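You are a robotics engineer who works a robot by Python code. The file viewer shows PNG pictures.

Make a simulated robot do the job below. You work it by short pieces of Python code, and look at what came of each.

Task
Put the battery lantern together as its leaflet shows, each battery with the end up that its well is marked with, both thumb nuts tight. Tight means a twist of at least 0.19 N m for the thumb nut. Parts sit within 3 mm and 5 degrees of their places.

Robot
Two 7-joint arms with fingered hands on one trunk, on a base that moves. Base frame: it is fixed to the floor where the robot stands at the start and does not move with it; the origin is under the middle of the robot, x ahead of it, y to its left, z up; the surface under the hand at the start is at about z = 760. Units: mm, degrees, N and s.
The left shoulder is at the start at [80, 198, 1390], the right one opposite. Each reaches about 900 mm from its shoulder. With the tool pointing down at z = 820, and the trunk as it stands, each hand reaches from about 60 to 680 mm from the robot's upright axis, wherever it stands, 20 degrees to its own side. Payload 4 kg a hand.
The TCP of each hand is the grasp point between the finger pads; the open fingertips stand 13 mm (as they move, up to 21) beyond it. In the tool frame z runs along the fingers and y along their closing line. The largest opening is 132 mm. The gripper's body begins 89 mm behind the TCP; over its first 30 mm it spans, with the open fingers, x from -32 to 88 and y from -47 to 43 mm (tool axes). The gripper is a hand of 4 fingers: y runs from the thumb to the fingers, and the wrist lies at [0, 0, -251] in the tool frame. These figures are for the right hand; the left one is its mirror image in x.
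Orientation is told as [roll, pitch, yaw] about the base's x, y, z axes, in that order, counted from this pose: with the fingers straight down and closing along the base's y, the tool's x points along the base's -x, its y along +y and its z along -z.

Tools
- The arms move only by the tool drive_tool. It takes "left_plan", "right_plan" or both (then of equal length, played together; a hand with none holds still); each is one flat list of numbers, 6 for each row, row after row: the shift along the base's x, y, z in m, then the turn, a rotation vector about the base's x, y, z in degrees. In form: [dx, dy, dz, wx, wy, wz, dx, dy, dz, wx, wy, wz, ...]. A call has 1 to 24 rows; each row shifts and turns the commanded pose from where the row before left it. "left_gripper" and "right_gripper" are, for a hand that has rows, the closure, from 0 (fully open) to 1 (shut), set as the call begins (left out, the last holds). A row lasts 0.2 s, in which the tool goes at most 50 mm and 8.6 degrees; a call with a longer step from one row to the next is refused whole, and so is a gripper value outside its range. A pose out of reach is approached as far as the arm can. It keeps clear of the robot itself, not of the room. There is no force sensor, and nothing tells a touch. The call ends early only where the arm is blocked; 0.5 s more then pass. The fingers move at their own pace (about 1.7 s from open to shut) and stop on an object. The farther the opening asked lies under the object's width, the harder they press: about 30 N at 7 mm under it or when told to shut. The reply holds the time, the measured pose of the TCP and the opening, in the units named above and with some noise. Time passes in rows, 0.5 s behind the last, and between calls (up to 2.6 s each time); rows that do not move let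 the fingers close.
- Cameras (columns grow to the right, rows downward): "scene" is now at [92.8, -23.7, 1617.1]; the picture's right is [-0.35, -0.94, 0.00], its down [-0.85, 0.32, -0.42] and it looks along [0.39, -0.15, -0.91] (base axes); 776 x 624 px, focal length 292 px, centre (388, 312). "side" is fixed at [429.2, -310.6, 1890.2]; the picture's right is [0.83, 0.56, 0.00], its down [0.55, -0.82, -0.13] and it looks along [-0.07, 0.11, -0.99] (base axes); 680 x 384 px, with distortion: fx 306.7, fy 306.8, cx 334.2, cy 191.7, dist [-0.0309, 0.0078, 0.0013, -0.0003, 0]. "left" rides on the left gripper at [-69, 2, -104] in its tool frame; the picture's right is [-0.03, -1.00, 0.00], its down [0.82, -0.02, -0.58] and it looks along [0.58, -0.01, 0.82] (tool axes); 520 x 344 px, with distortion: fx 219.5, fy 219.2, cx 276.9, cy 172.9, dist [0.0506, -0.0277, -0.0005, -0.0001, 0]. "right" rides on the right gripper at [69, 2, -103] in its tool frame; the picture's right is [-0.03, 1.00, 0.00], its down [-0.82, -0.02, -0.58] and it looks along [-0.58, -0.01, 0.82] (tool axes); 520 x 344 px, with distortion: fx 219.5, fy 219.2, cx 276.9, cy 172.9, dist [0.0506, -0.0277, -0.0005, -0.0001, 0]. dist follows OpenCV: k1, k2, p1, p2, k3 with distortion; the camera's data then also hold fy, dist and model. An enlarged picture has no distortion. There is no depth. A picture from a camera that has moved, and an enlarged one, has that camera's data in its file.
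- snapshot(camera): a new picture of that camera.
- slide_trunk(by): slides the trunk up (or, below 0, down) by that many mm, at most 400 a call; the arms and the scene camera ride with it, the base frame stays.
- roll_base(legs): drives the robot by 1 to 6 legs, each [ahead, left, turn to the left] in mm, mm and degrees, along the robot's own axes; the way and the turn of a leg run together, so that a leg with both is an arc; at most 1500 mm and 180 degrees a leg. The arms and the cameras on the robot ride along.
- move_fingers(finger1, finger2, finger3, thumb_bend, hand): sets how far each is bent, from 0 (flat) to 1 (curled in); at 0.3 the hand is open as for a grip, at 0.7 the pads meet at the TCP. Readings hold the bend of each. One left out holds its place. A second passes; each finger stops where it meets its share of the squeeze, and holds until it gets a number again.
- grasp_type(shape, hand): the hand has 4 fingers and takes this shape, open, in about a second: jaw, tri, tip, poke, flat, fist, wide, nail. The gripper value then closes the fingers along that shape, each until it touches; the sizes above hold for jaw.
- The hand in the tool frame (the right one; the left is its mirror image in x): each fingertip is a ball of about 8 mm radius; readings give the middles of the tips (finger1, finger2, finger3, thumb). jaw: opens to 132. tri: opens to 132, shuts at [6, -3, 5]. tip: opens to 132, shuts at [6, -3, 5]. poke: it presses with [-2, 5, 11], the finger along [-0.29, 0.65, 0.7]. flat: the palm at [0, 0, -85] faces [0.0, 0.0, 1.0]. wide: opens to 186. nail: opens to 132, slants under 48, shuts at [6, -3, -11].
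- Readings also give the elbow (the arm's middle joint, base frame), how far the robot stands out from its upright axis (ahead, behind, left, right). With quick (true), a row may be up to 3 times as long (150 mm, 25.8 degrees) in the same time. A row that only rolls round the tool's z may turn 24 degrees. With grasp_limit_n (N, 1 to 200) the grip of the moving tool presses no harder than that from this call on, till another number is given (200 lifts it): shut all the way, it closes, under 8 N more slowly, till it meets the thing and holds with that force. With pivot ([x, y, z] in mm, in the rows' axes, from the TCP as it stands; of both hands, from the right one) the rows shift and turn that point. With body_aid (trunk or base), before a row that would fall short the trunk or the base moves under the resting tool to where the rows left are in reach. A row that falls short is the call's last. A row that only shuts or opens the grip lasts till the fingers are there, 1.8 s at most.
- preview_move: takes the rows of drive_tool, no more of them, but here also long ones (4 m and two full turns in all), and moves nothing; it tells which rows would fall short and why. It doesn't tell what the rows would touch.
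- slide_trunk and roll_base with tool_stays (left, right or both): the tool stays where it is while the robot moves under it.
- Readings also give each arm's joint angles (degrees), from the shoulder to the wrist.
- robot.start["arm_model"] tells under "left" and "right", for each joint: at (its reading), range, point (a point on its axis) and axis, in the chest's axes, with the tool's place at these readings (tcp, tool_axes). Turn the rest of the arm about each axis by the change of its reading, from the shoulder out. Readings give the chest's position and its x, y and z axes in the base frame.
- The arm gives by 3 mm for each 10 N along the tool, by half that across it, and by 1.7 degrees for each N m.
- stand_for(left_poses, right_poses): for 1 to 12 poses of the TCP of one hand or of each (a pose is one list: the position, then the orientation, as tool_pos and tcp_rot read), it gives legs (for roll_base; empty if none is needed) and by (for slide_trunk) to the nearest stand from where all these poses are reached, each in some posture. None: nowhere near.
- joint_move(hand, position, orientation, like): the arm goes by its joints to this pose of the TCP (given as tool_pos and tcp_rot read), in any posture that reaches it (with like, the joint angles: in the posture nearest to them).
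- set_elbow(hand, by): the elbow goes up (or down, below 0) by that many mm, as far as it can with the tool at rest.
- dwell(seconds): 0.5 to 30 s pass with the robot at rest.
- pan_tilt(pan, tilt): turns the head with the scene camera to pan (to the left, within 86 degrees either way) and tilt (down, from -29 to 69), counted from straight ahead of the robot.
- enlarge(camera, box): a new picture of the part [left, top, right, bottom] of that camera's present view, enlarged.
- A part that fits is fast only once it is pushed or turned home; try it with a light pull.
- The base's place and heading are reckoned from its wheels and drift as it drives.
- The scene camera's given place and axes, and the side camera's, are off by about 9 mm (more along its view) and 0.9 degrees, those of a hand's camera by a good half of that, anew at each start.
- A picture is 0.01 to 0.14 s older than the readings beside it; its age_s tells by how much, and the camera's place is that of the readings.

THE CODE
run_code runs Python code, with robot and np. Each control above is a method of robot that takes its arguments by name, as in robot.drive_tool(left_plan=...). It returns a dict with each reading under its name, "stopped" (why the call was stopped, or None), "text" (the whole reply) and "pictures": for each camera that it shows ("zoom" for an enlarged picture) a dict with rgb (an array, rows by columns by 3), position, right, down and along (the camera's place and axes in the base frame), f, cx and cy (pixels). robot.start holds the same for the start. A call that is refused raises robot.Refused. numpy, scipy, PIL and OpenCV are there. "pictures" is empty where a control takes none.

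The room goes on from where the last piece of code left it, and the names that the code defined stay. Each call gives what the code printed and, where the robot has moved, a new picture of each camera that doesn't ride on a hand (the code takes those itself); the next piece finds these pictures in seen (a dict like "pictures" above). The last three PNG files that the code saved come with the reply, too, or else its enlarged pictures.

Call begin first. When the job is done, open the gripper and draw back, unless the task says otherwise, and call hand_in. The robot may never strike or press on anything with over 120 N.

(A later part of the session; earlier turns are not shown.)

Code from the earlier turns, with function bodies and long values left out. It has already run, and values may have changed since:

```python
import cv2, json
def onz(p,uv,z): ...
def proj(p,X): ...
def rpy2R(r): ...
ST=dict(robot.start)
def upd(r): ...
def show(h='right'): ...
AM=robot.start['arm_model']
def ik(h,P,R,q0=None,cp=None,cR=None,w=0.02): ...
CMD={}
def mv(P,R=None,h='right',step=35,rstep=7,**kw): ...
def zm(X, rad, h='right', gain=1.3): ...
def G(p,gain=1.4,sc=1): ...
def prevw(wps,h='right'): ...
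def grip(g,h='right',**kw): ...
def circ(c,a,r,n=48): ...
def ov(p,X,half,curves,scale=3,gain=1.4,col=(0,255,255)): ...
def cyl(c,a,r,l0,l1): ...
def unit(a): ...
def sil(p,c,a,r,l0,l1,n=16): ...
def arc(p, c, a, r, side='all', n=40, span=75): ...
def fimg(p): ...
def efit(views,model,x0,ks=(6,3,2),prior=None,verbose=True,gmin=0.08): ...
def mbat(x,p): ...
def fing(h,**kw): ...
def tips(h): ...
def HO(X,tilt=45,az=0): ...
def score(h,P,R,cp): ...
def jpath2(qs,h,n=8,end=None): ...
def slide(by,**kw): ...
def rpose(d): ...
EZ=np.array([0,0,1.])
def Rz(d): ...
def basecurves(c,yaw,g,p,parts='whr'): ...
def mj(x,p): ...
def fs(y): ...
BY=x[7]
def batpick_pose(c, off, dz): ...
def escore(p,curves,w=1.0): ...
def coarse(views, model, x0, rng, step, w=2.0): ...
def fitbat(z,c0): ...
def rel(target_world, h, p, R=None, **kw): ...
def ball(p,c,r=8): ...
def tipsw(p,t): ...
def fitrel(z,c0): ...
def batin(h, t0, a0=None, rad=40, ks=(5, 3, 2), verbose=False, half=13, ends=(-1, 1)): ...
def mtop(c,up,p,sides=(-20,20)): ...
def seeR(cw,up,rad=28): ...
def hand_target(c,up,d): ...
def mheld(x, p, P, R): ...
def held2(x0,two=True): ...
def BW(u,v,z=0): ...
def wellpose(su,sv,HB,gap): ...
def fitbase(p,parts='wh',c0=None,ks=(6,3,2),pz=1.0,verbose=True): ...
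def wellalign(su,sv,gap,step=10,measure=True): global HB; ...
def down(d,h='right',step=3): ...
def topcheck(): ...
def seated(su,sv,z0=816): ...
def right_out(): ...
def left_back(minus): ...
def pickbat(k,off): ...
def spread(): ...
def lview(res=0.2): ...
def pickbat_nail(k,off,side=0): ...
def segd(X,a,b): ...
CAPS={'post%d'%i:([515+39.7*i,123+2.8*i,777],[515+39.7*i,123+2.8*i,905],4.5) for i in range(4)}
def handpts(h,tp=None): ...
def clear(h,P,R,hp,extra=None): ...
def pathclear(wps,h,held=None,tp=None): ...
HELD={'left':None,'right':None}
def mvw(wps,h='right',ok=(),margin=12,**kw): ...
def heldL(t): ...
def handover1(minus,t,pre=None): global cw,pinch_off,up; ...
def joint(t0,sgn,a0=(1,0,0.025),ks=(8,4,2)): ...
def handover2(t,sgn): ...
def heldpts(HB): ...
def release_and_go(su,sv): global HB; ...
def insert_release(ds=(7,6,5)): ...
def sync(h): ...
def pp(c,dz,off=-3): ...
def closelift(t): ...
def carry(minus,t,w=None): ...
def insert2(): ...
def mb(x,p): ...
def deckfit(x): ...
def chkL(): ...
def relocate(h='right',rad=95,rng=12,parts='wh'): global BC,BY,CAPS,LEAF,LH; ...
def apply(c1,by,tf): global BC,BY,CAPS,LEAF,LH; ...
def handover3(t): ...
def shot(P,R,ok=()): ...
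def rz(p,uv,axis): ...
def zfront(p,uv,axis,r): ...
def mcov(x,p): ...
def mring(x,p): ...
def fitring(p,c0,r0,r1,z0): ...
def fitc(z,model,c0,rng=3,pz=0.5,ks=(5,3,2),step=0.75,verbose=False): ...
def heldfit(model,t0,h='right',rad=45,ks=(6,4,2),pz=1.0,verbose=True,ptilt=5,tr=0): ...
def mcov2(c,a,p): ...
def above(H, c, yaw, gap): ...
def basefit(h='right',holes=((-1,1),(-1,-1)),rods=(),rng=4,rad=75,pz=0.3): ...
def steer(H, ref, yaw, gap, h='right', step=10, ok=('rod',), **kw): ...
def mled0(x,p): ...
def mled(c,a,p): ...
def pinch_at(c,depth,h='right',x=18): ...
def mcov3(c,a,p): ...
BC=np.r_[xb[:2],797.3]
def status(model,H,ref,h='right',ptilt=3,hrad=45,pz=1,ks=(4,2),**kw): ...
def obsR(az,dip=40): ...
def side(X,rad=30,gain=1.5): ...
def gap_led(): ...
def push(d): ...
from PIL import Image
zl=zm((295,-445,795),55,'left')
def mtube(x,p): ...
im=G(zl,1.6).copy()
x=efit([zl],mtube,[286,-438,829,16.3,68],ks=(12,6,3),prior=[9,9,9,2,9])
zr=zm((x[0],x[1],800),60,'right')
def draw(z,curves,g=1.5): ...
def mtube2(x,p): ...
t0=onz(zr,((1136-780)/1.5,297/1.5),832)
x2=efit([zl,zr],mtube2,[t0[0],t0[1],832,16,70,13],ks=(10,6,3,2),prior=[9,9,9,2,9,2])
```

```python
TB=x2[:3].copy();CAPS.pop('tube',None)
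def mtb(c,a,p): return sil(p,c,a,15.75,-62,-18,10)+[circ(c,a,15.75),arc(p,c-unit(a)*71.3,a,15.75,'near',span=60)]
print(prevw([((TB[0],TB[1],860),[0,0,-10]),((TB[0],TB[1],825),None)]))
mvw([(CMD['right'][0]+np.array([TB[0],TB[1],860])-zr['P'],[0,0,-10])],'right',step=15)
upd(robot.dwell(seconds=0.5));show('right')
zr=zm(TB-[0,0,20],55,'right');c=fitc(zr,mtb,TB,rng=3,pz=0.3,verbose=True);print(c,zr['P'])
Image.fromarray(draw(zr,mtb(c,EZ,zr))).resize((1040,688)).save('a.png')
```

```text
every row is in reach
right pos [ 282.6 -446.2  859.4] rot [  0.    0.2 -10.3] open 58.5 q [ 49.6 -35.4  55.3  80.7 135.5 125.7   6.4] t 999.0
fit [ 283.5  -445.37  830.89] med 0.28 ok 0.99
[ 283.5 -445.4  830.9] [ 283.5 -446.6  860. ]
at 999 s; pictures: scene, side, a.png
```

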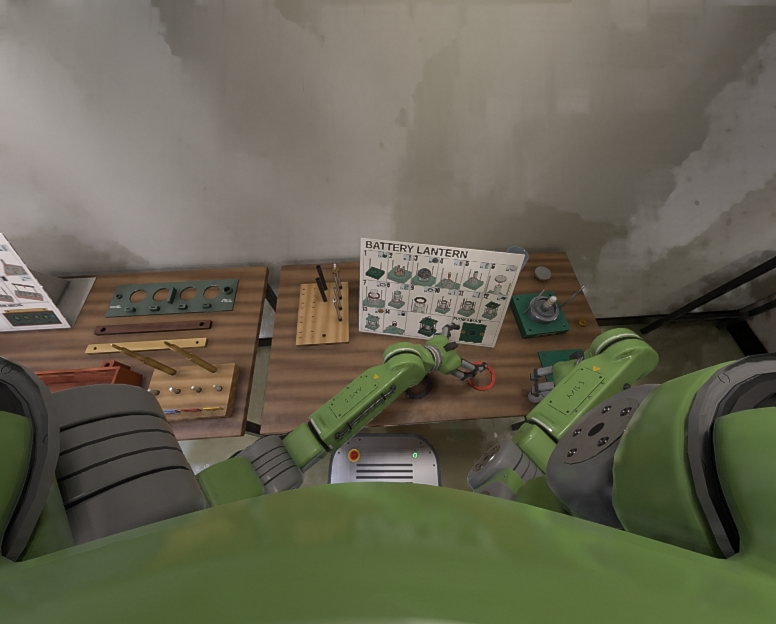

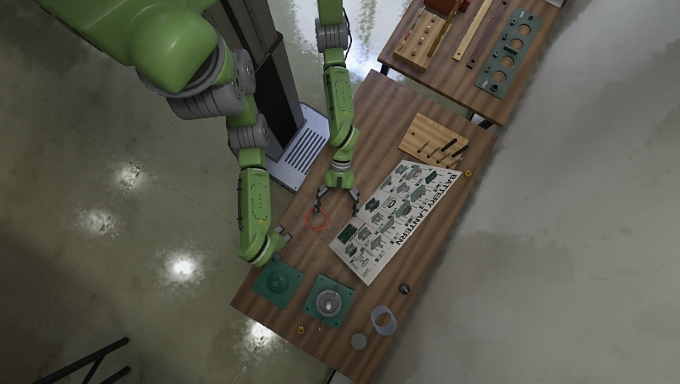

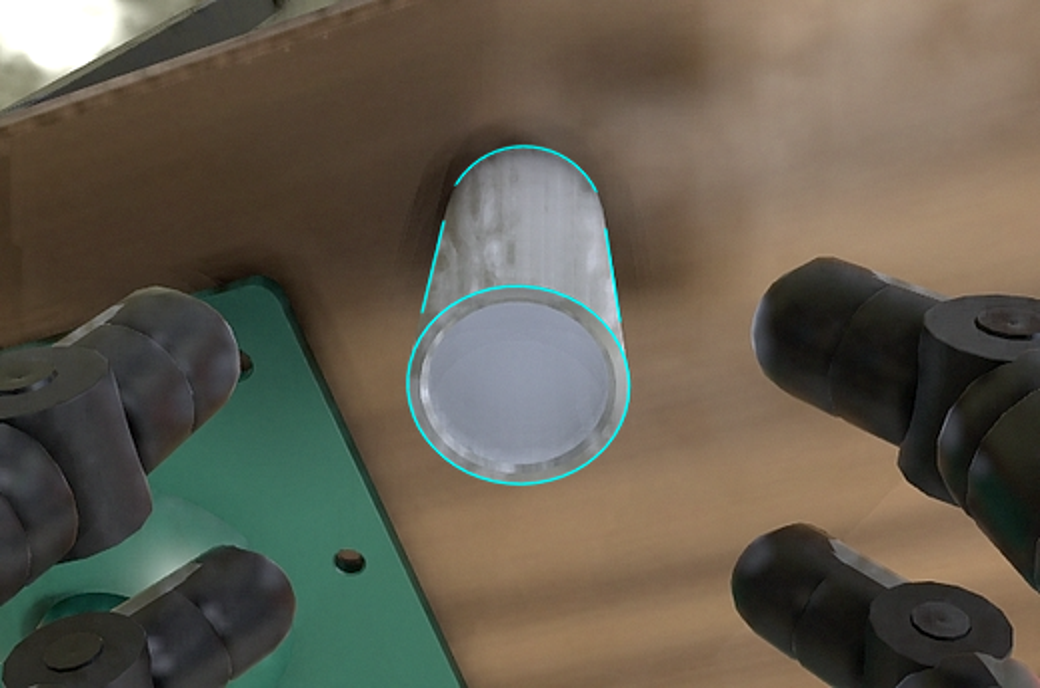

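```python
rel([c[0],c[1],826],'right',zr,step=10);upd(robot.dwell(seconds=0.5));show('right')
zr=zm(c-[0,0,20],45,'right');c=fitc(zr,mtb,c,rng=1.5,pz=0.3,verbose=True);d=c-zr['P'];print(d)
if np.hypot(*d[:2])>0.7: mv(CMD['right'][0]+[d[0],d[1],0]);upd(robot.dwell(seconds=0.5))
grip(1.0,grasp_limit_n=6);upd(robot.dwell(seconds=1.5));show('right');print(ST['right_fingertips'],ST['right_bend'])
zr=zm(c-[0,0,20],45,'right');c2=fitc(zr,mtb,c,rng=1.5,pz=0.3,verbose=True);print(c2-c)
Image.fromarray(np.hstack([draw(zr,mtb(c2,EZ,zr)),side(c-[0,0,25],50)])).resize((1560,516)).save('a.png')
```

```text
right pos [ 283.  -446.1  824. ] rot [  0.    0.2 -10.3] open 58.5 q [ 49.5 -32.6  49.3  79.2 139.8 118.4  10.9] t 1000.7
fit [ 283.43 -445.62  829.98] med 0.42 ok 1.0
[ 0.2 -0.1  5. ]
right pos [ 282.8 -444.8  824.9] rot [  0.    0.2 -10.3] open 4.4 q [ 49.5 -32.6  49.3  79.2 139.8 118.4  10.9] t 1004.3
[[17.6, 10.4, 5.9], [-17.7, 11.8, 4.9], [-18.4, -12.5, 5.0], [19.2, -8.6, 4.5]] [0.69, 0.67, 0.68, 0.7]
fit [ 283.48 -444.69  831.11] med 0.33 ok 0.92
[0.  0.9 1.1]
at 1004 s; pictures: scene, side, a.png
```

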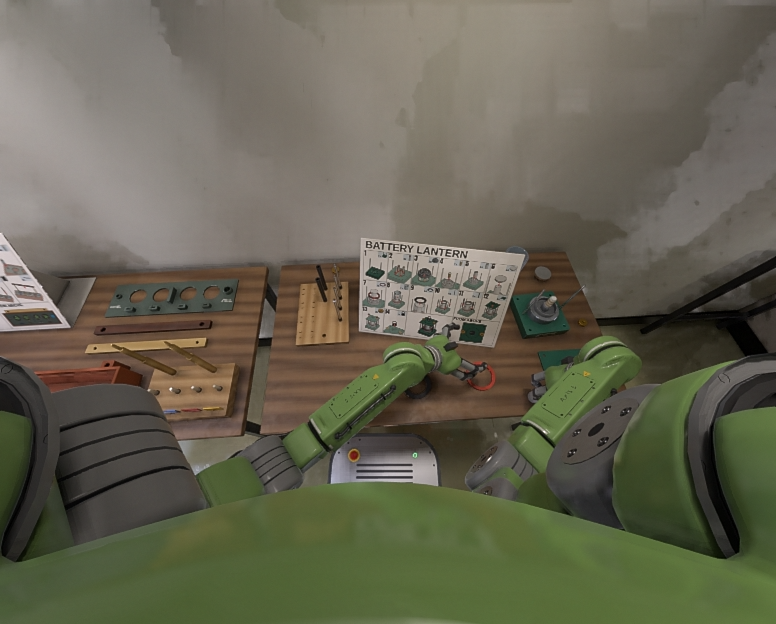

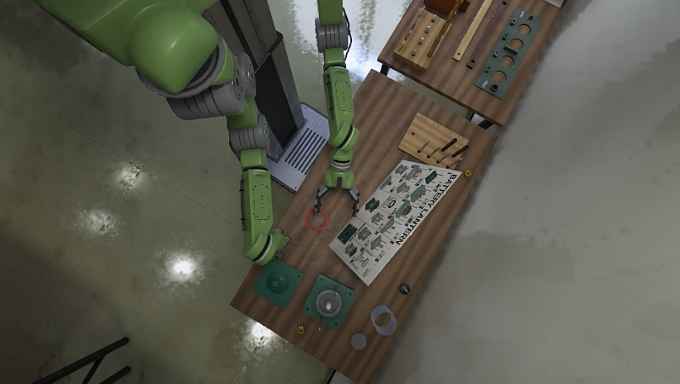

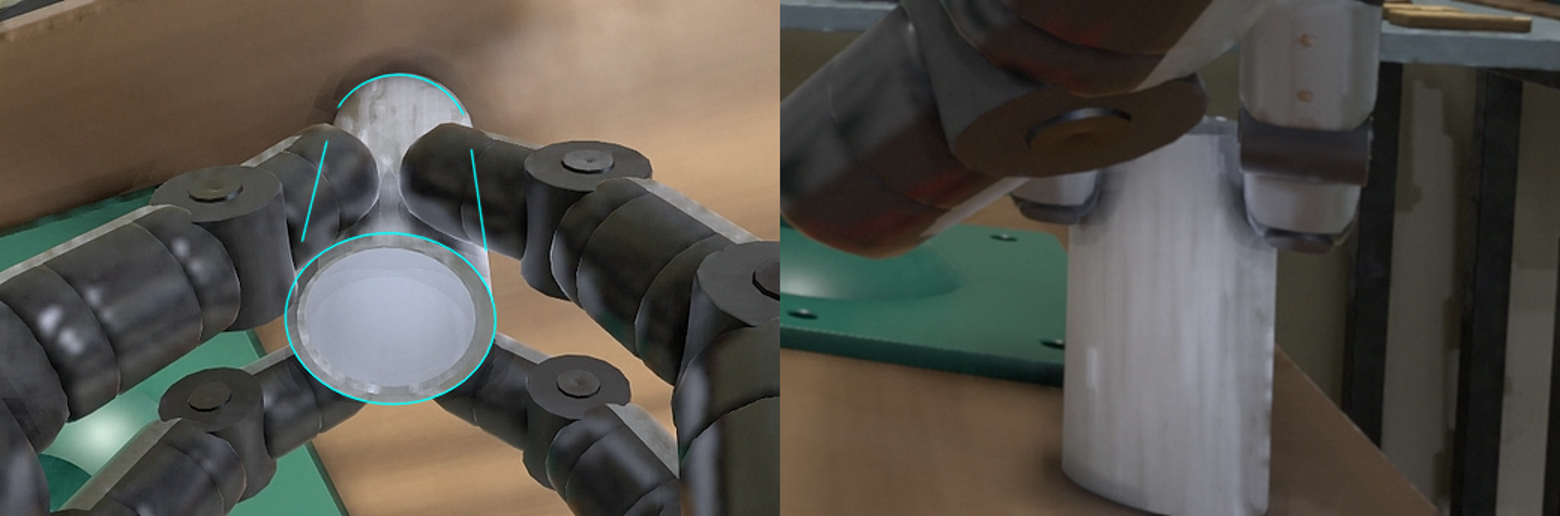

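```python
def mtbh(c,a,p): return sil(p,c,a,15.75,-68,-48,8)+[circ(c,a,15.75),arc(p,c-unit(a)*71.3,a,15.75,'near',span=60)]
H0,z,i0=heldfit(mtbh,zr['R'].T@(c2-zr['P']),rad=50,pz=0.5)
mv(CMD['right'][0]+[0,0,20],step=5);upd(robot.dwell(seconds=1))
H,z,i1=heldfit(mtbh,H0,rad=50,pz=1);print(ST['right_fingertips'])
Image.fromarray(np.hstack([draw(z,mtbh(z['P']+z['R']@H[:3],z['R']@unit([np.radians(H[3]),np.radians(H[4]),-1]),z)),side(c-[0,0,25],60)])).resize((1560,516)).save('a.png')
```

```text
held [-0.44  0.19 -5.7  -0.07 -0.8 ] 1.02
held [-0.37  0.19 -5.76 -0.12 -0.76] 1.19
[[17.6, 10.4, 5.9], [-17.7, 11.8, 4.9], [-18.4, -12.5, 5.0], [19.2, -8.6, 4.5]]
at 1006 s; pictures: scene, side, a.png
```

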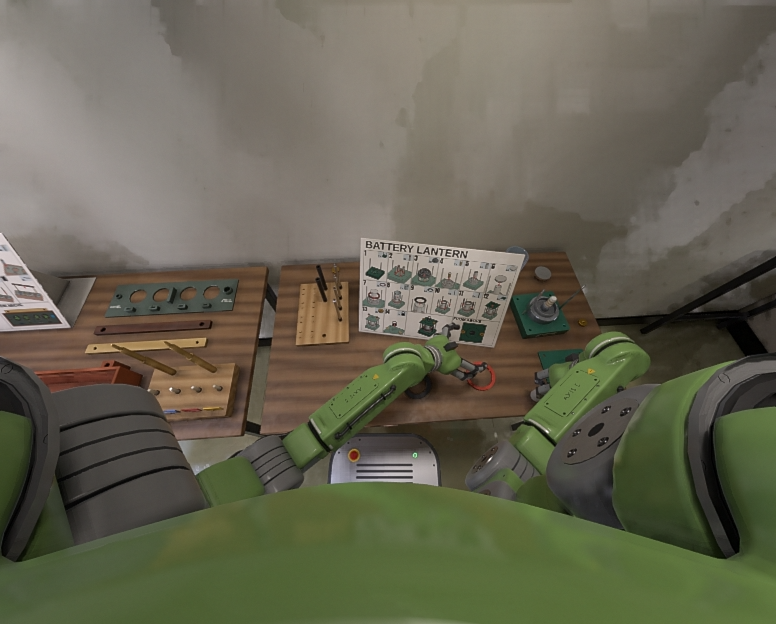

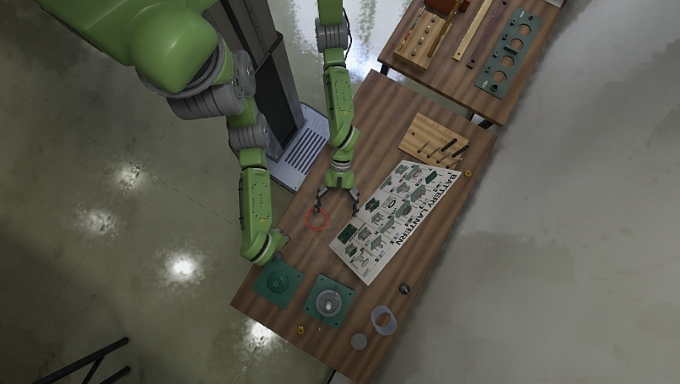

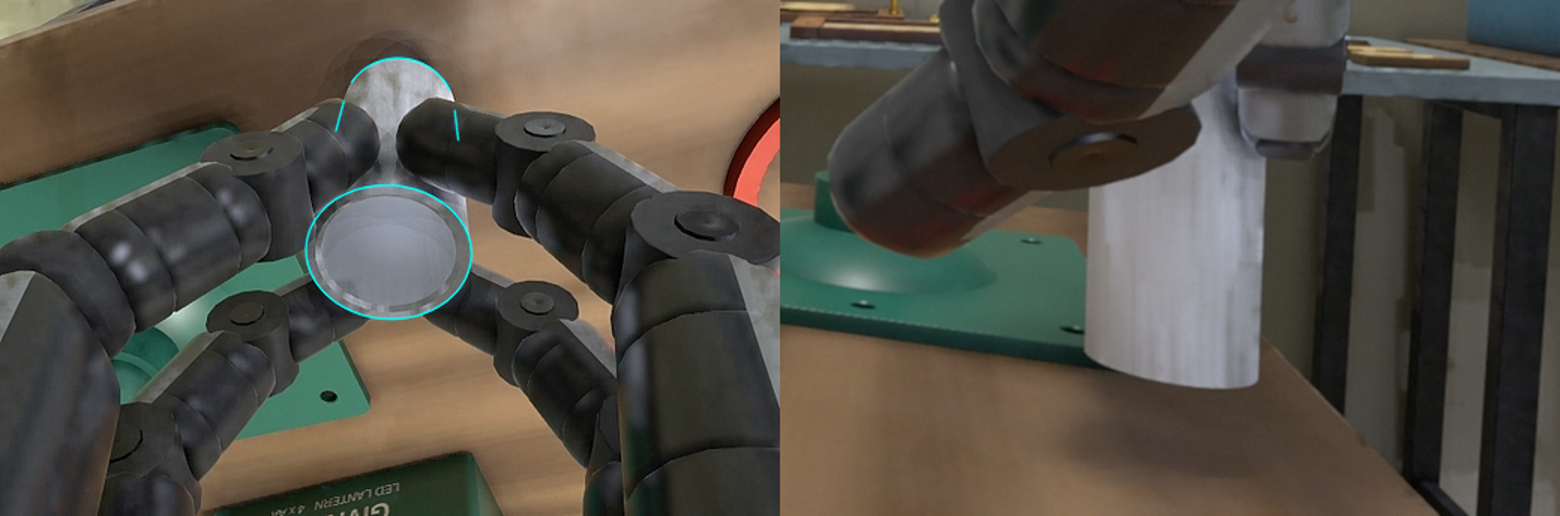

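```python
HELD['right']=np.array([[0,0,zz,16] for zz in (5,20,35,50)],float)
p1=BW(-130,0,165);print(p1)
w=[((330,-470,880),None),(p1,[0,0,BY])]
print(prevw(w));mvw(w,step=15);upd(robot.dwell(seconds=0.5))
H1,z,i1=heldfit(mtbh,H,rad=50,pz=1)
Hb=H1.copy();up=unit([np.radians(H1[3]),np.radians(H1[4]),-1]);Hb[:3]=H1[:3]-up*71.3;print('bottom in tool',Hb)
P_,R_=above(Hb,BC+[0,0,83.7],BY,12)
mvw([(P_,R_)],step=12,ok=('rod',));upd(robot.dwell(seconds=0.5));show('right')
xb,z,im=basefit();print(xb-BC, z['P']+z['R']@Hb[:3]-xb)
Image.fromarray(np.hstack([im,side(BC+[0,0,85],45)])).resize((1560,516)).save('a.png')
```

```text
[ 409.8 -528.6  962.3]
every row is in reach
held [-0.38  0.19 -5.74 -0.14 -0.81] 0.94
bottom in tool [-0.2  1.2 65.6 -0.1 -0.8]
right pos [ 539.5 -511.1  958. ] rot [-0.9 -0.2  7.5] open 4.0 q [ 32.9  21.2  41.4  41.4 132.7 129.6   2.7] t 1013.3
[ 0.1 -0.  -0.1] [ 0.3  0.1 94.9]
at 1013 s; pictures: scene, side, a.png
```

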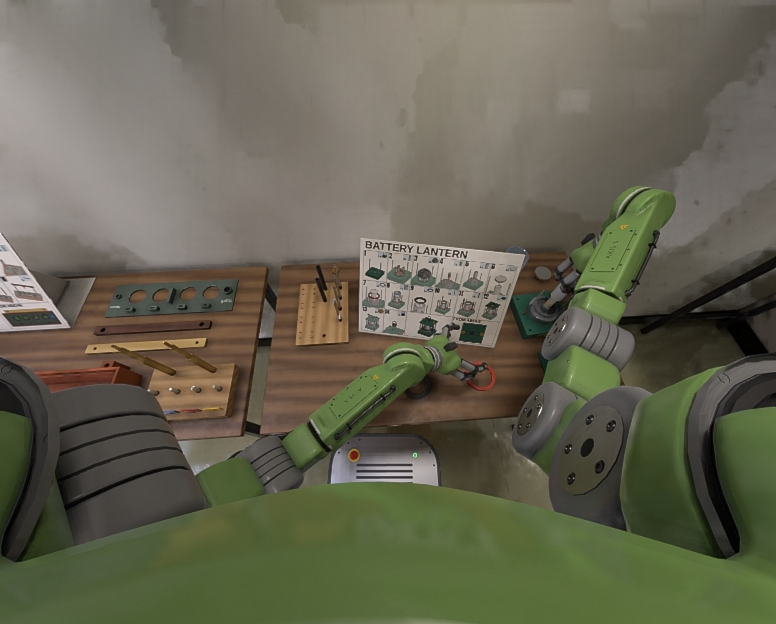

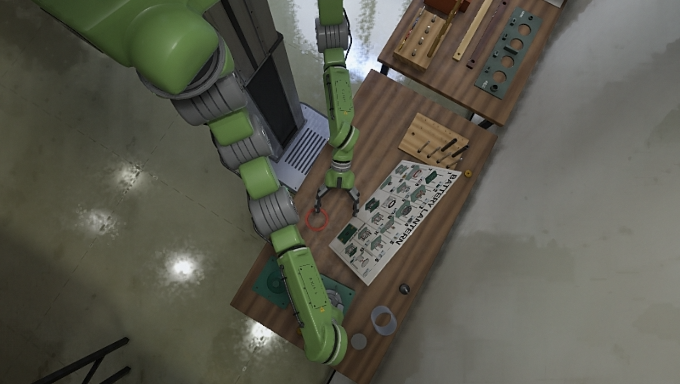

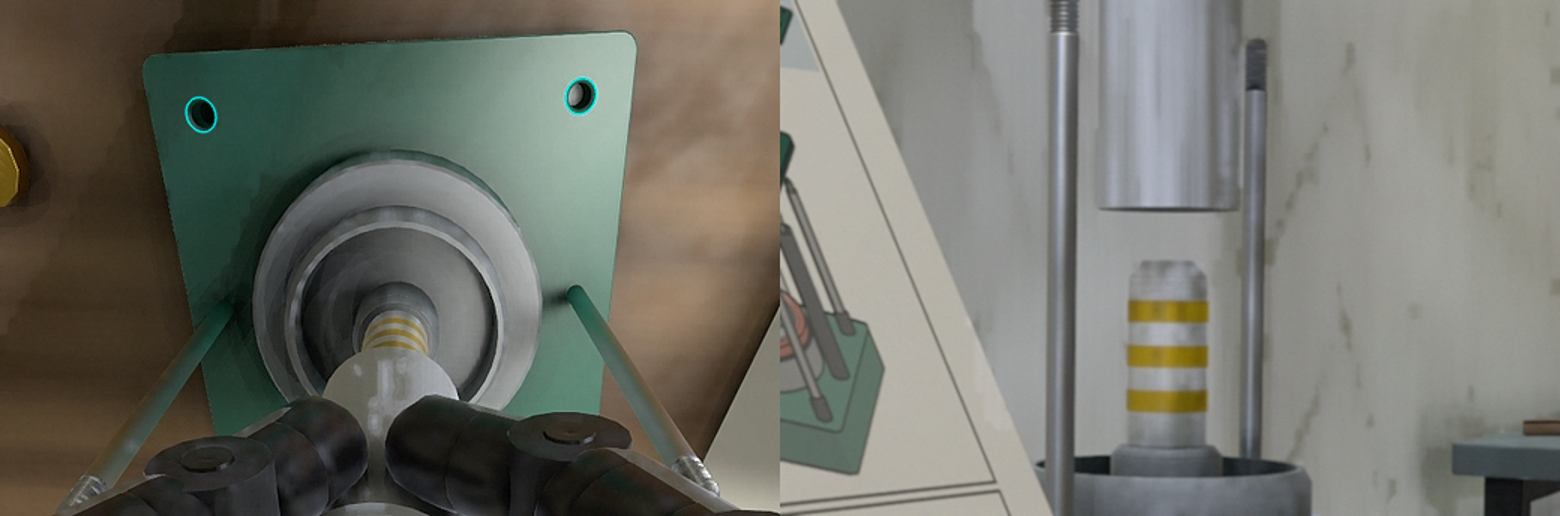

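```python
im=steer(Hb,np.array([0,0,43.2]),BY,4,step=8)
def statT():
    H2,z,i2=heldfit(mtbh,H1,rad=50,pz=1,verbose=False);xb,z,im=basefit()
    print('bottom rel base',z['P']+z['R']@Hb[:3]-xb,'in-hand',H2-H1,'cmd-meas',CMD['right'][0]-z['P']);return im
im=statT()
Image.fromarray(np.hstack([im,side(BC+[0,0,60],35)])).resize((1560,516)).save('a.png')
```

```text
base seen at [ 0.1 -0.  -0.1] part rel. seat [ 0.3  0.1 51.7]
bottom rel base [-0.3  0.5 47.3] in-hand [ 0.1 -0.1 -0.1  0.1 -0.1] cmd-meas [-0.5 -0.6  1. ]
at 1015 s; pictures: scene, side, a.png
```

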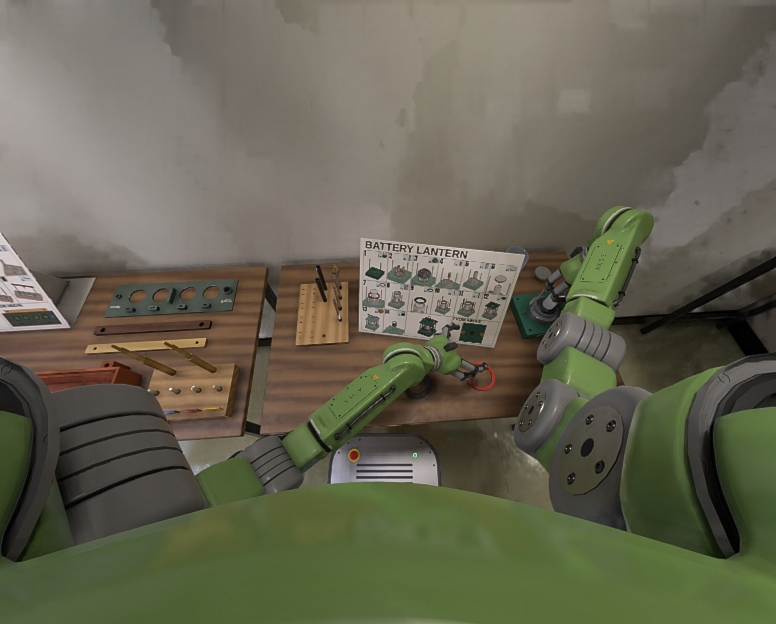

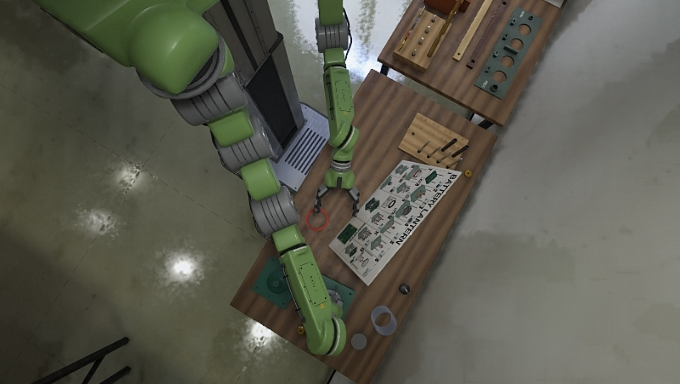

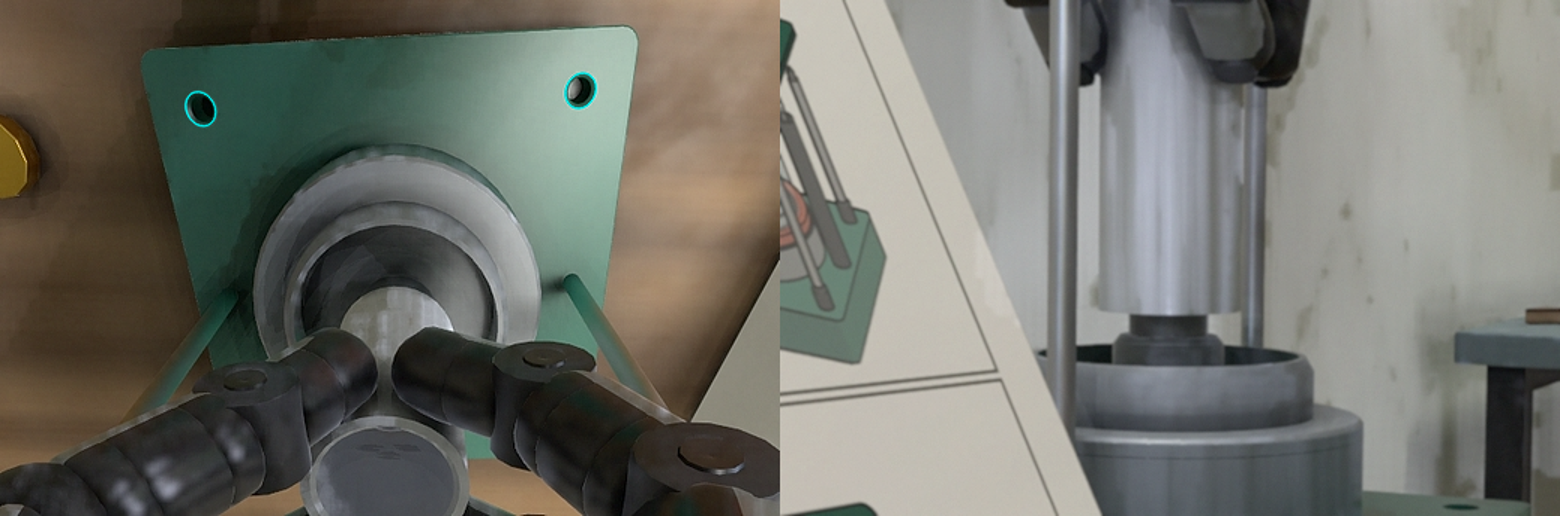

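```python
mv(CMD['right'][0]+[0.2,-0.4,0])
for d in (7,7,6,4):
    down(d);im=statT()
Image.fromarray(np.hstack([im,side(BC+[0,0,65],45)])).resize((1560,516)).save('a.png')
```

```text
bottom rel base [ 0.1 -0.4 41.6] in-hand [ 0.1 -0.1 -0.1  0.1 -0.1] cmd-meas [-0.2 -0.3 -0.8]
bottom rel base [ 0.2 -0.4 33.6] in-hand [ 0.1 -0.2 -0.   0.1 -0.1] cmd-meas [-0.3  0.4  0.5]
bottom rel base [ 0.2 -0.5 28.2] in-hand [ 0.  -0.1  0.   0.1 -0.1] cmd-meas [-0.7 -0.3  0.1]
bottom rel base [ 0.2 -0.1 24.7] in-hand [-0.1 -0.1  0.2  0.2  0.1] cmd-meas [-0.2 -0.4 -0.8]
at 1021 s; pictures: scene, side, a.png
```

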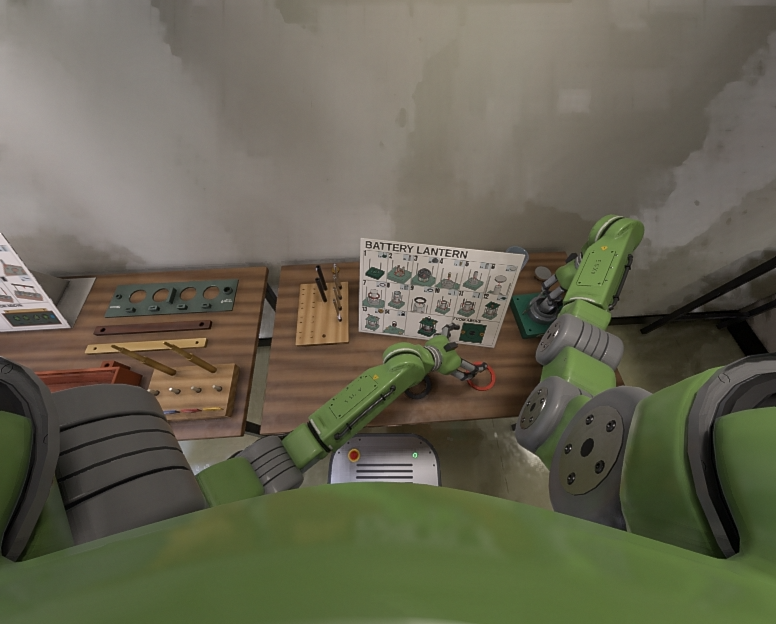

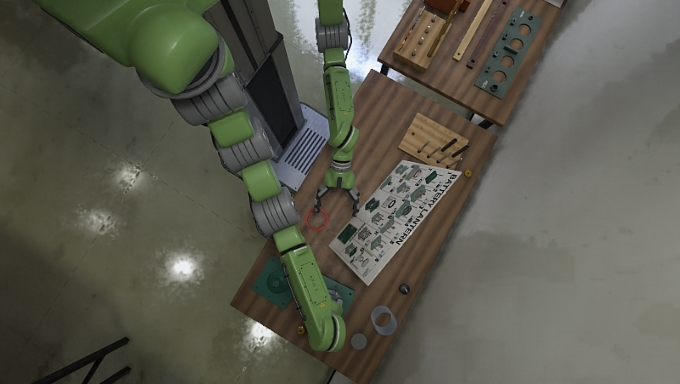

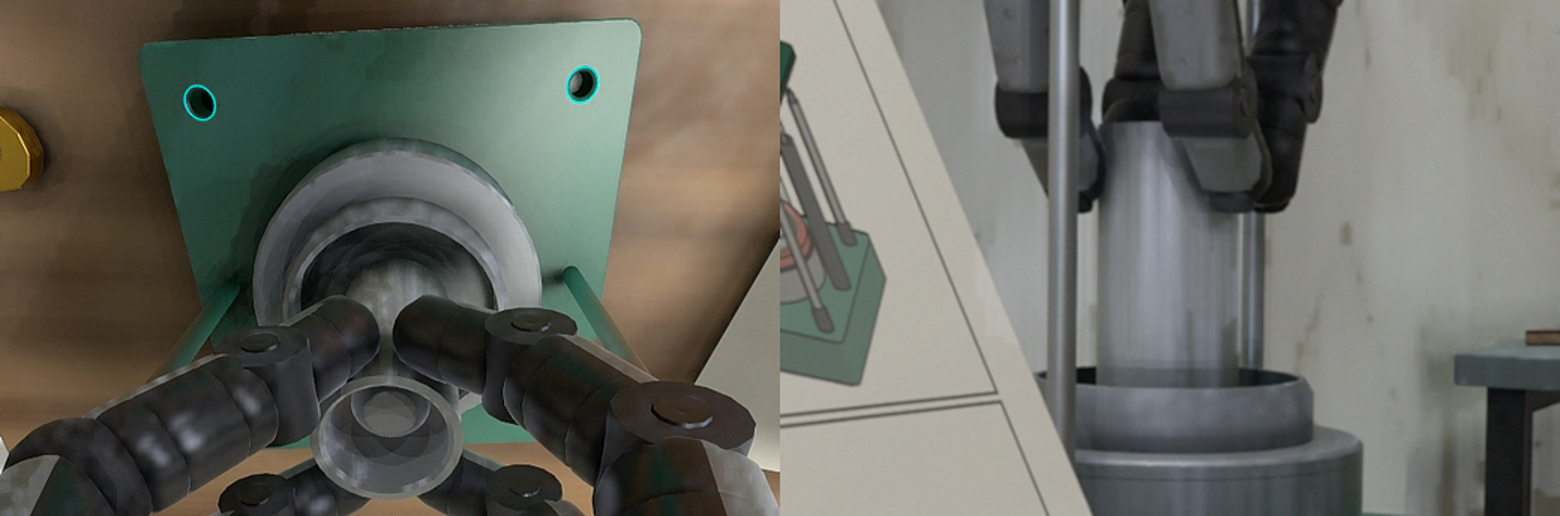

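```python
for d in (2,2,2):
    down(d);im=statT()
Image.fromarray(np.hstack([im,side(BC+[0,0,65],45)])).resize((1560,516)).save('a.png')
```

```text
bottom rel base [ 0.3 -0.1 24. ] in-hand [-0.4 -0.1  0.4  1.5  0.6] cmd-meas [-0.7 -0.8 -2.1]
bottom rel base [ 0.5 -0.2 23. ] in-hand [-0.4 -0.1 -0.2  1.3  0.5] cmd-meas [-1.1 -0.3 -2.8]
bottom rel base [ 0.6 -0.3 22.7] in-hand [-0.2  0.  -0.8  0.7  1. ] cmd-meas [-1.1 -0.1 -4.5]
at 1024 s; pictures: scene, side, a.png
```

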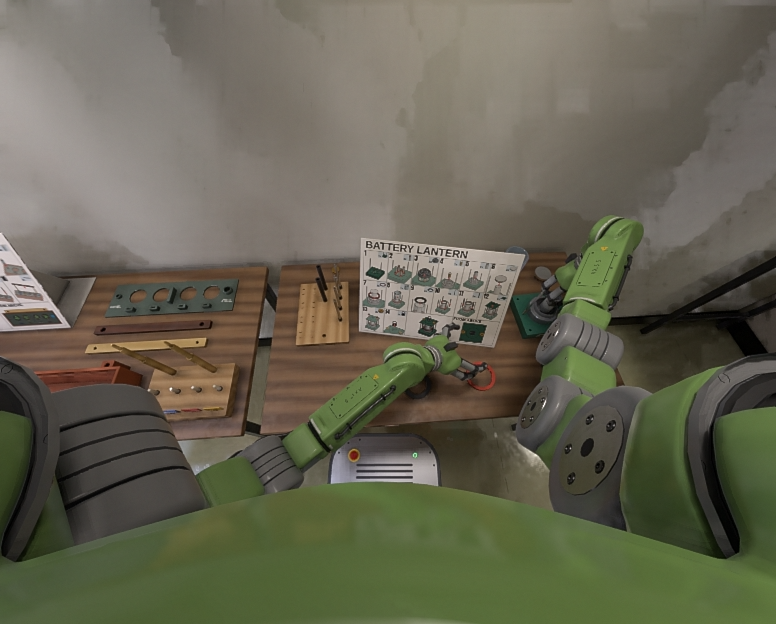

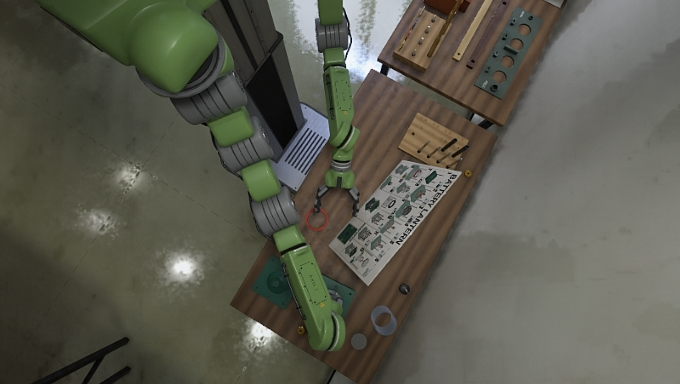

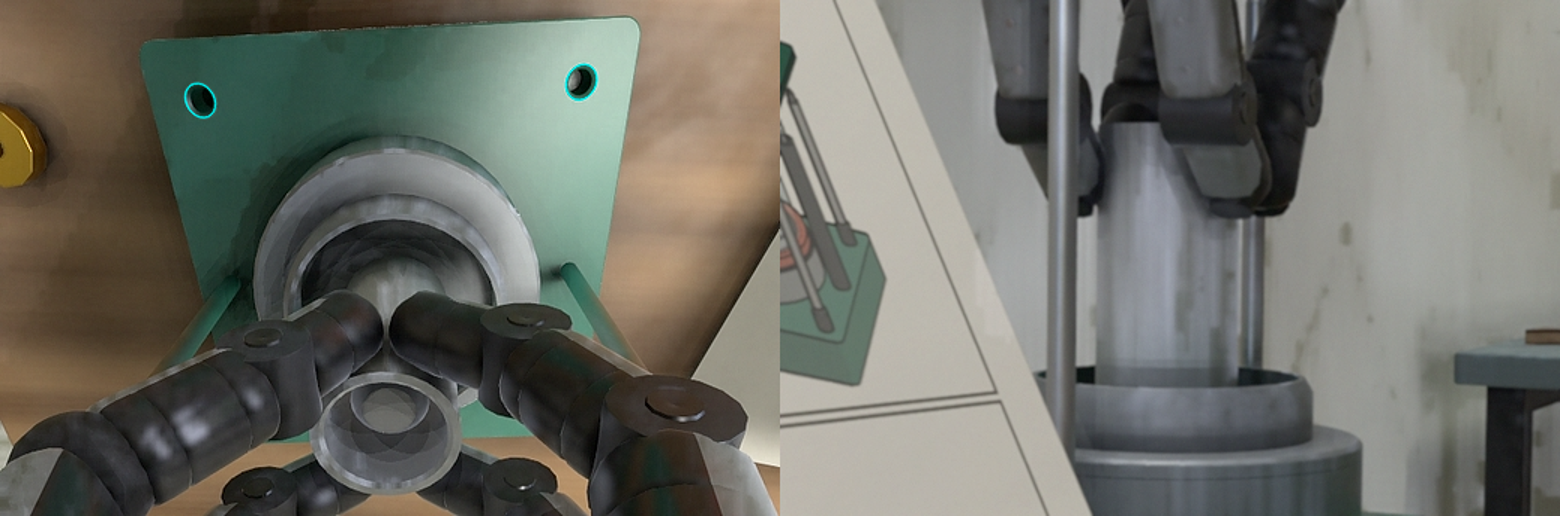

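```python
mv(CMD['right'][0]+[0,0,3.5]);grip(0.68);upd(robot.dwell(seconds=1));show('right');HELD['right']=None
mv(CMD['right'][0]+[0,0,35],step=8);upd(robot.dwell(seconds=0.5))
zl=zm(BC+[0,0,58],48,'left');zr=zm(BC+[0,0,45],55,'right')
Image.fromarray(np.hstack([G(zr,1.4),G(zl,1.5)[::-1,::-1]])).resize((1560,516)).save('a.png')
def mst(x,p):
    c=np.array([x[0],x[1],x[2]])
    return [arc(p,c+[0,0,x[3]],EZ,15.75,'near',span=60)]+sil(p,c,EZ,15.75,45,88,8)+[arc(p,c+[0,0,22.5],EZ,44,'near',span=40),arc(p,c+[0,0,38.2],EZ,29.5,'near',span=50)]
xs=efit([zl],mst,np.r_[BC,95],ks=(8,4,2),prior=[3,0.3,3,5]);print(xs-np.r_[BC,0])
Image.fromarray(draw(zl,mst(xs,zl))[::-1,::-1]).resize((1560,1032)).save('b.png')
```

```text
right pos [ 539.3 -511.8  883.6] rot [-0.6 -0.2  7.4] open 42.2 q [ 33.   24.5  29.   41.  141.4 114.8  11.5] t 1026.2
fit [ 538.8  -511.46  798.48   93.88] med 0.83 ok 0.92
[ 0.1 -0.1  1.2 93.9]
at 1028 s; pictures: scene, side, a.png, b.png
```

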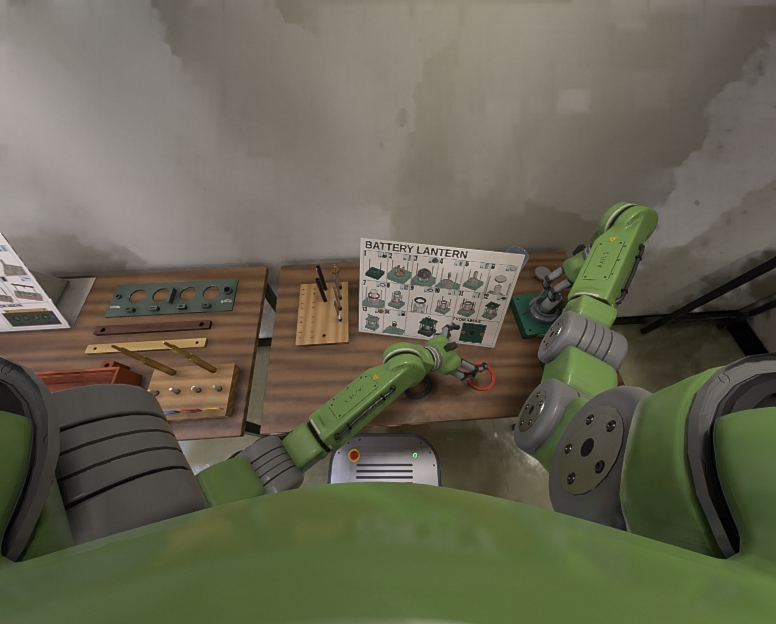

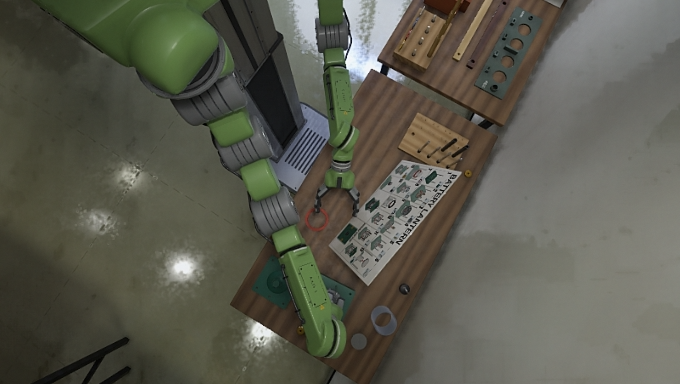

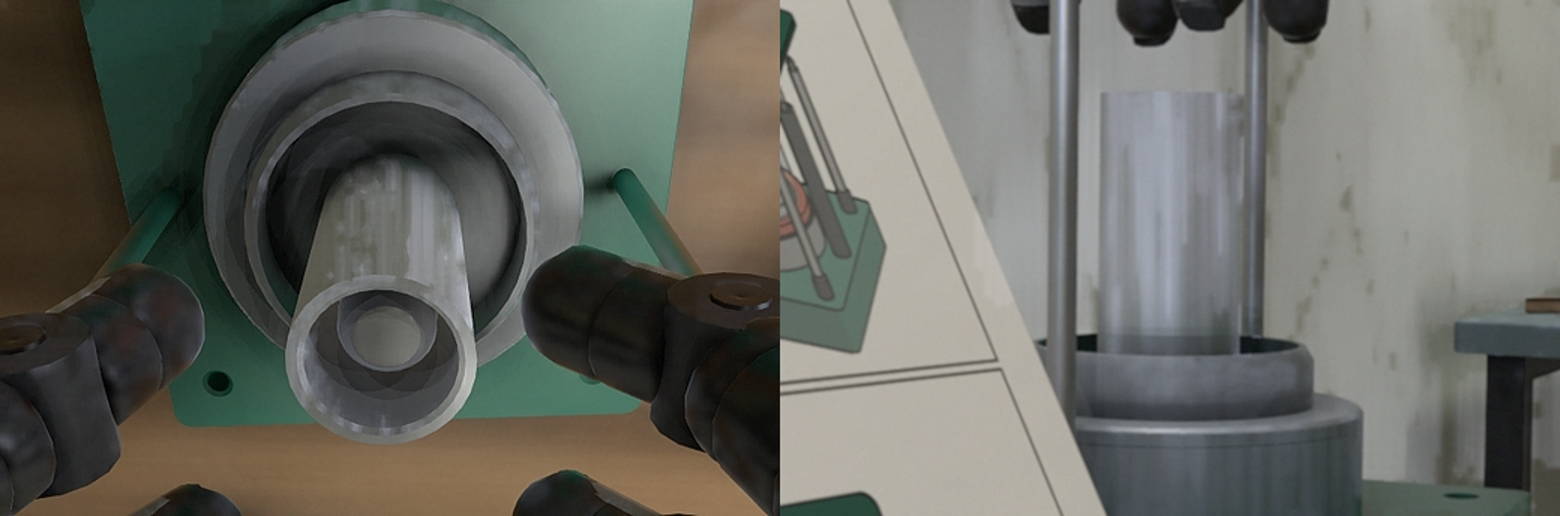

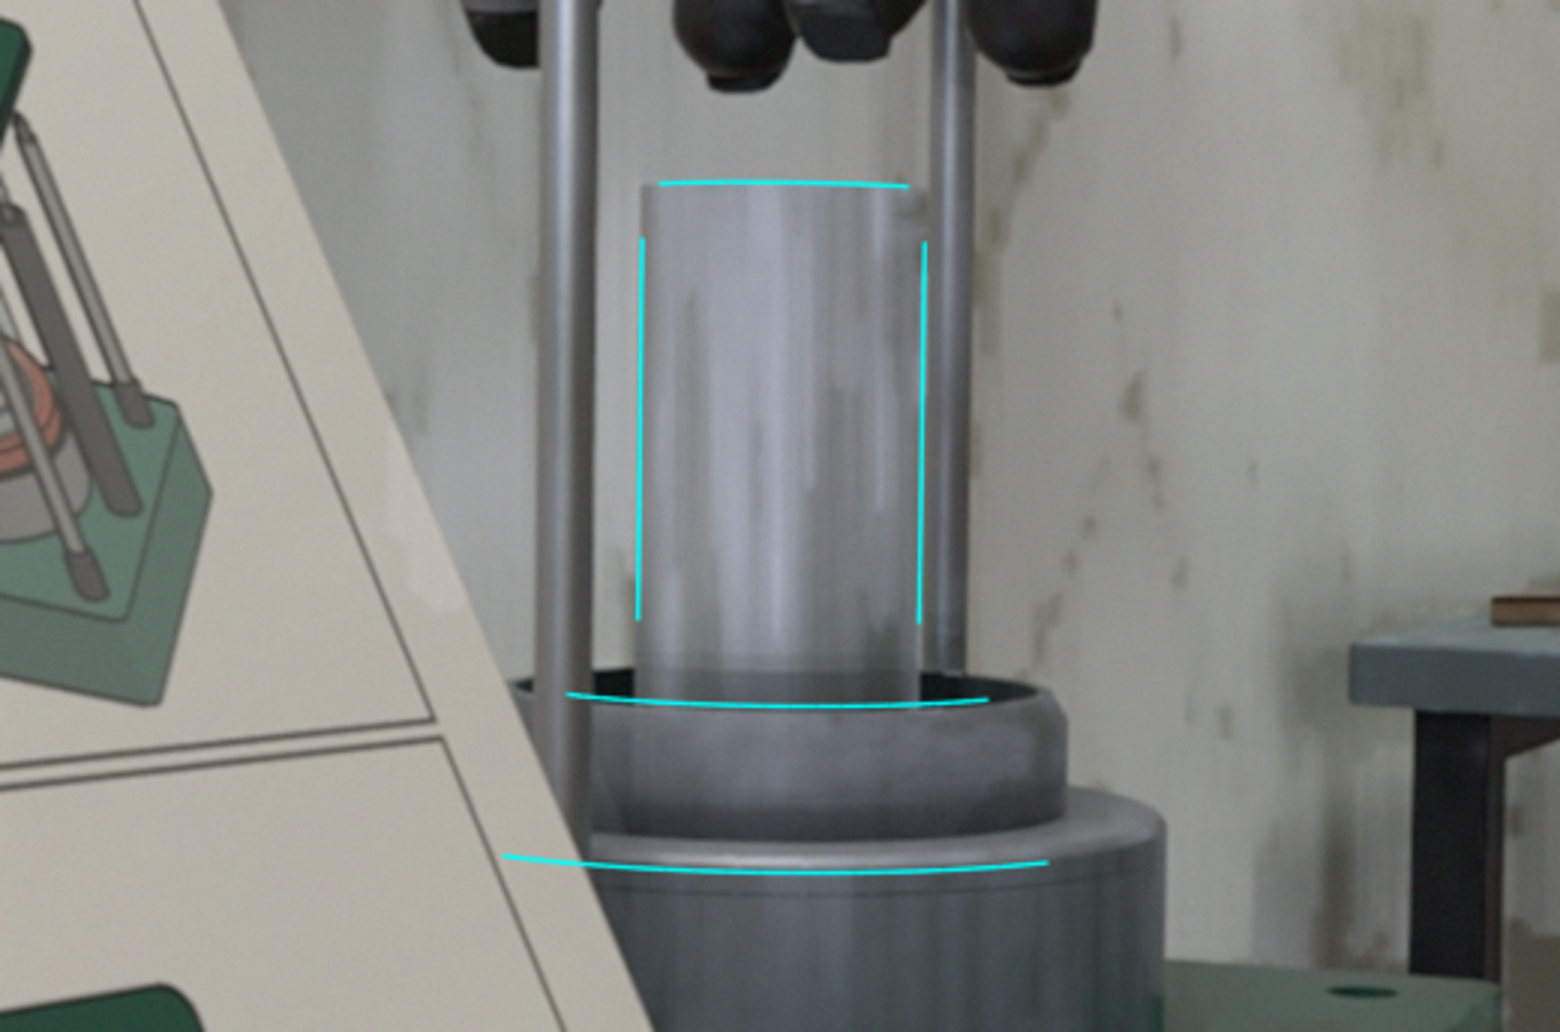

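```python
r=robot.stand_for(right_poses=[[703,-567,770,0,0,0],[703,-567,930,0,0,0],[722,-471,840,0,0,0],[722,-471,1000,0,0,0],[539,-511,900,0,0,7.6],[539,-511,1010,0,0,7.6]]);print(r['text'])
print(ST['stands out'],ST['trunk travel left (down, up)'],ST['chest position'])
```

```text
legs: [[225.0, -300.0, 0.0]]
by: 0.0
[584.0, 275.0, 325.0, 562.0] [-781.0, 59.0] [12.3, -21.8, 1373.3]
at 1028 s; pictures: scene, side
```

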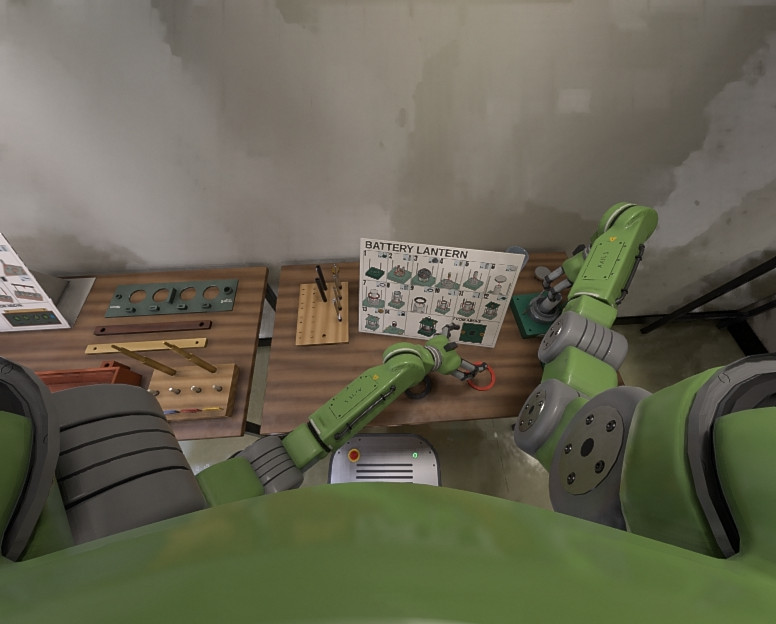

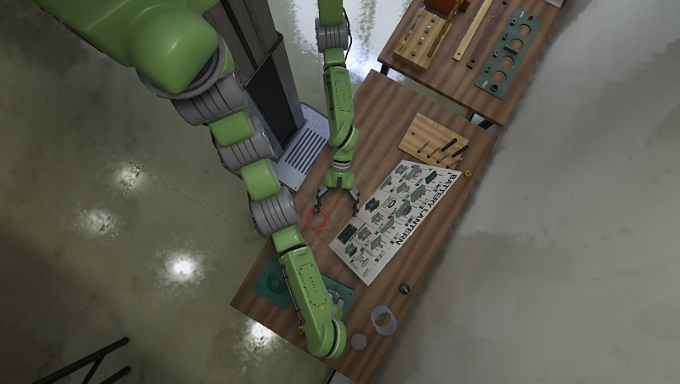

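```python
print(np.array(AM['right']['range']).tolist())
q0=ST['right_joint angles']
T_=[('disc',(703,-567,765),0),('discup',(703,-567,930),0),('globe',(722,-471,840),0),('globeup',(722,-471,1000),0),('lan',(539,-511,900),7.6),('lanup',(539,-511,1010),7.6),('knob',(690,-370,790),0)]
for st in [(130,-200,1370),(130,-200,1320),(150,-150,1320),(160,-200,1350),(180,-150,1350),(180,-220,1370)]:
    print(st)
    for n,P,y in T_:
        q,e=ik('right',P,rpy2R([0,0,y]),q0,np.array(st,float),np.eye(3));print('  ',n,round(e,1),np.round(q))
Image.fromarray(robot.enlarge(camera='side',box=[340,270,430,360])['pictures']['zoom']['rgb']).save('a.png')
```

```text
[[-107.0, 107.0], [-66.0, 124.0], [-26.0, 95.0], [2.0, 147.0], [-164.0, 164.0], [-164.0, 164.0], [-172.0, 172.0]]
(130, -200, 1370)
   disc 0.0 [ 19.  36.   8.  30. 154.  88.  45.]
   discup 0.0 [ 19.  20.  37.  46. 134. 129.  25.]
   globe 0.0 [  8.  23.  23.  43. 145. 110.  46.]
   globeup 0.0 [  8.  18.  49.  44. 123. 144.  25.]
   lan 0.0 [ 19. -23.  53.  79. 126. 140.  10.]
   lanup 0.0 [ 19. -36.  90.  61. 115. 154.  -2.]
   knob 0.0 [ -3.  17.  22.  47. 148. 104.  61.]
(130, -200, 1320)
   disc 0.0 [ 19.  27.  19.  39. 148. 102.  39.]
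   discup 0.0 [ 19.  19.  45.  44. 127. 138.  18.]
   globe 0.0 [  8.  20.  30.  47. 138. 121.  40.]
   globeup 0.0 [  8.  18.  60.  35. 118. 150.  20.]
   lan 0.0 [ 19. -29.  68.  73. 120. 148.   3.]
   lanup 21.6 [ 19. -36.  93.  63. 108. 162.  -9.]
   knob 0.0 [ -3.  13.  28.  53. 141. 116.  55.]
(150, -150, 1320)
   disc 0.0 [ 25.  27.  19.  38. 148. 102.  33.]
   discup 0.0 [ 25.  19.  46.  43. 128. 138.  13.]
   globe 0.0 [ 14.  17.  33.  49. 137. 123.  33.]
   globeup 0.0 [ 14.  15.  64.  34. 118. 150.  14.]
   lan 0.0 [ 28. -29.  70.  71. 121. 147.  -5.]
   lanup 21.2 [ 28. -36.  93.  63. 108. 162. -18.]
   knob 0.0 [  3.   7.  31.  57. 140. 118.  47.]
(160, -200, 1350)
   disc 0.0 [ 20.  20.  20.  42. 149. 100.  39.]
   discup 0.0 [ 20.  11.  46.  50. 128. 137.  18.]
   globe 0.0 [  9.  13.  31.  52. 140. 119.  41.]
   globeup 0.0 [  9.   8.  62.  43. 118. 150.  20.]
   lan 0.0 [ 21. -31.  60.  83. 123. 144.   4.]
   lanup 4.1 [ 21. -44.  93.  69. 108. 162. -11.]
   knob 0.0 [ -3.   7.  28.  57. 143. 112.  57.]
(180, -150, 1350)
   disc 0.0 [ 26.  21.  20.  42. 149. 100.  33.]
   discup 0.0 [ 26.  11.  47.  49. 129. 136.  12.]
   globe 0.0 [ 15.  10.  33.  54. 139. 120.  34.]
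   globeup 0.0 [ 15.   5.  66.  42. 118. 150.  13.]
   lan 0.0 [ 30. -32.  61.  81. 124. 143.  -4.]
   lanup 3.7 [ 30. -43.  93.  68. 108. 162. -20.]
   knob 0.0 [  3.   2.  31.  61. 142. 114.  49.]
(180, -220, 1370)
   disc 0.0 [ 19.  15.  21.  46. 150.  99.  41.]
   discup 0.0 [ 19.   4.  47.  56. 128. 137.  20.]
   globe 0.0 [  7.   8.  31.  56. 140. 118.  44.]
   globeup 0.0 [  7.   2.  63.  49. 118. 150.  22.]
   lan 0.0 [ 19. -34.  53.  90. 125. 141.   9.]
   lanup 0.0 [ 19. -52.  92.  75. 113. 156.  -3.]
   knob 0.0 [ -6.   4.  27.  59. 145. 109.  61.]
at 1028 s; pictures: a.png
```

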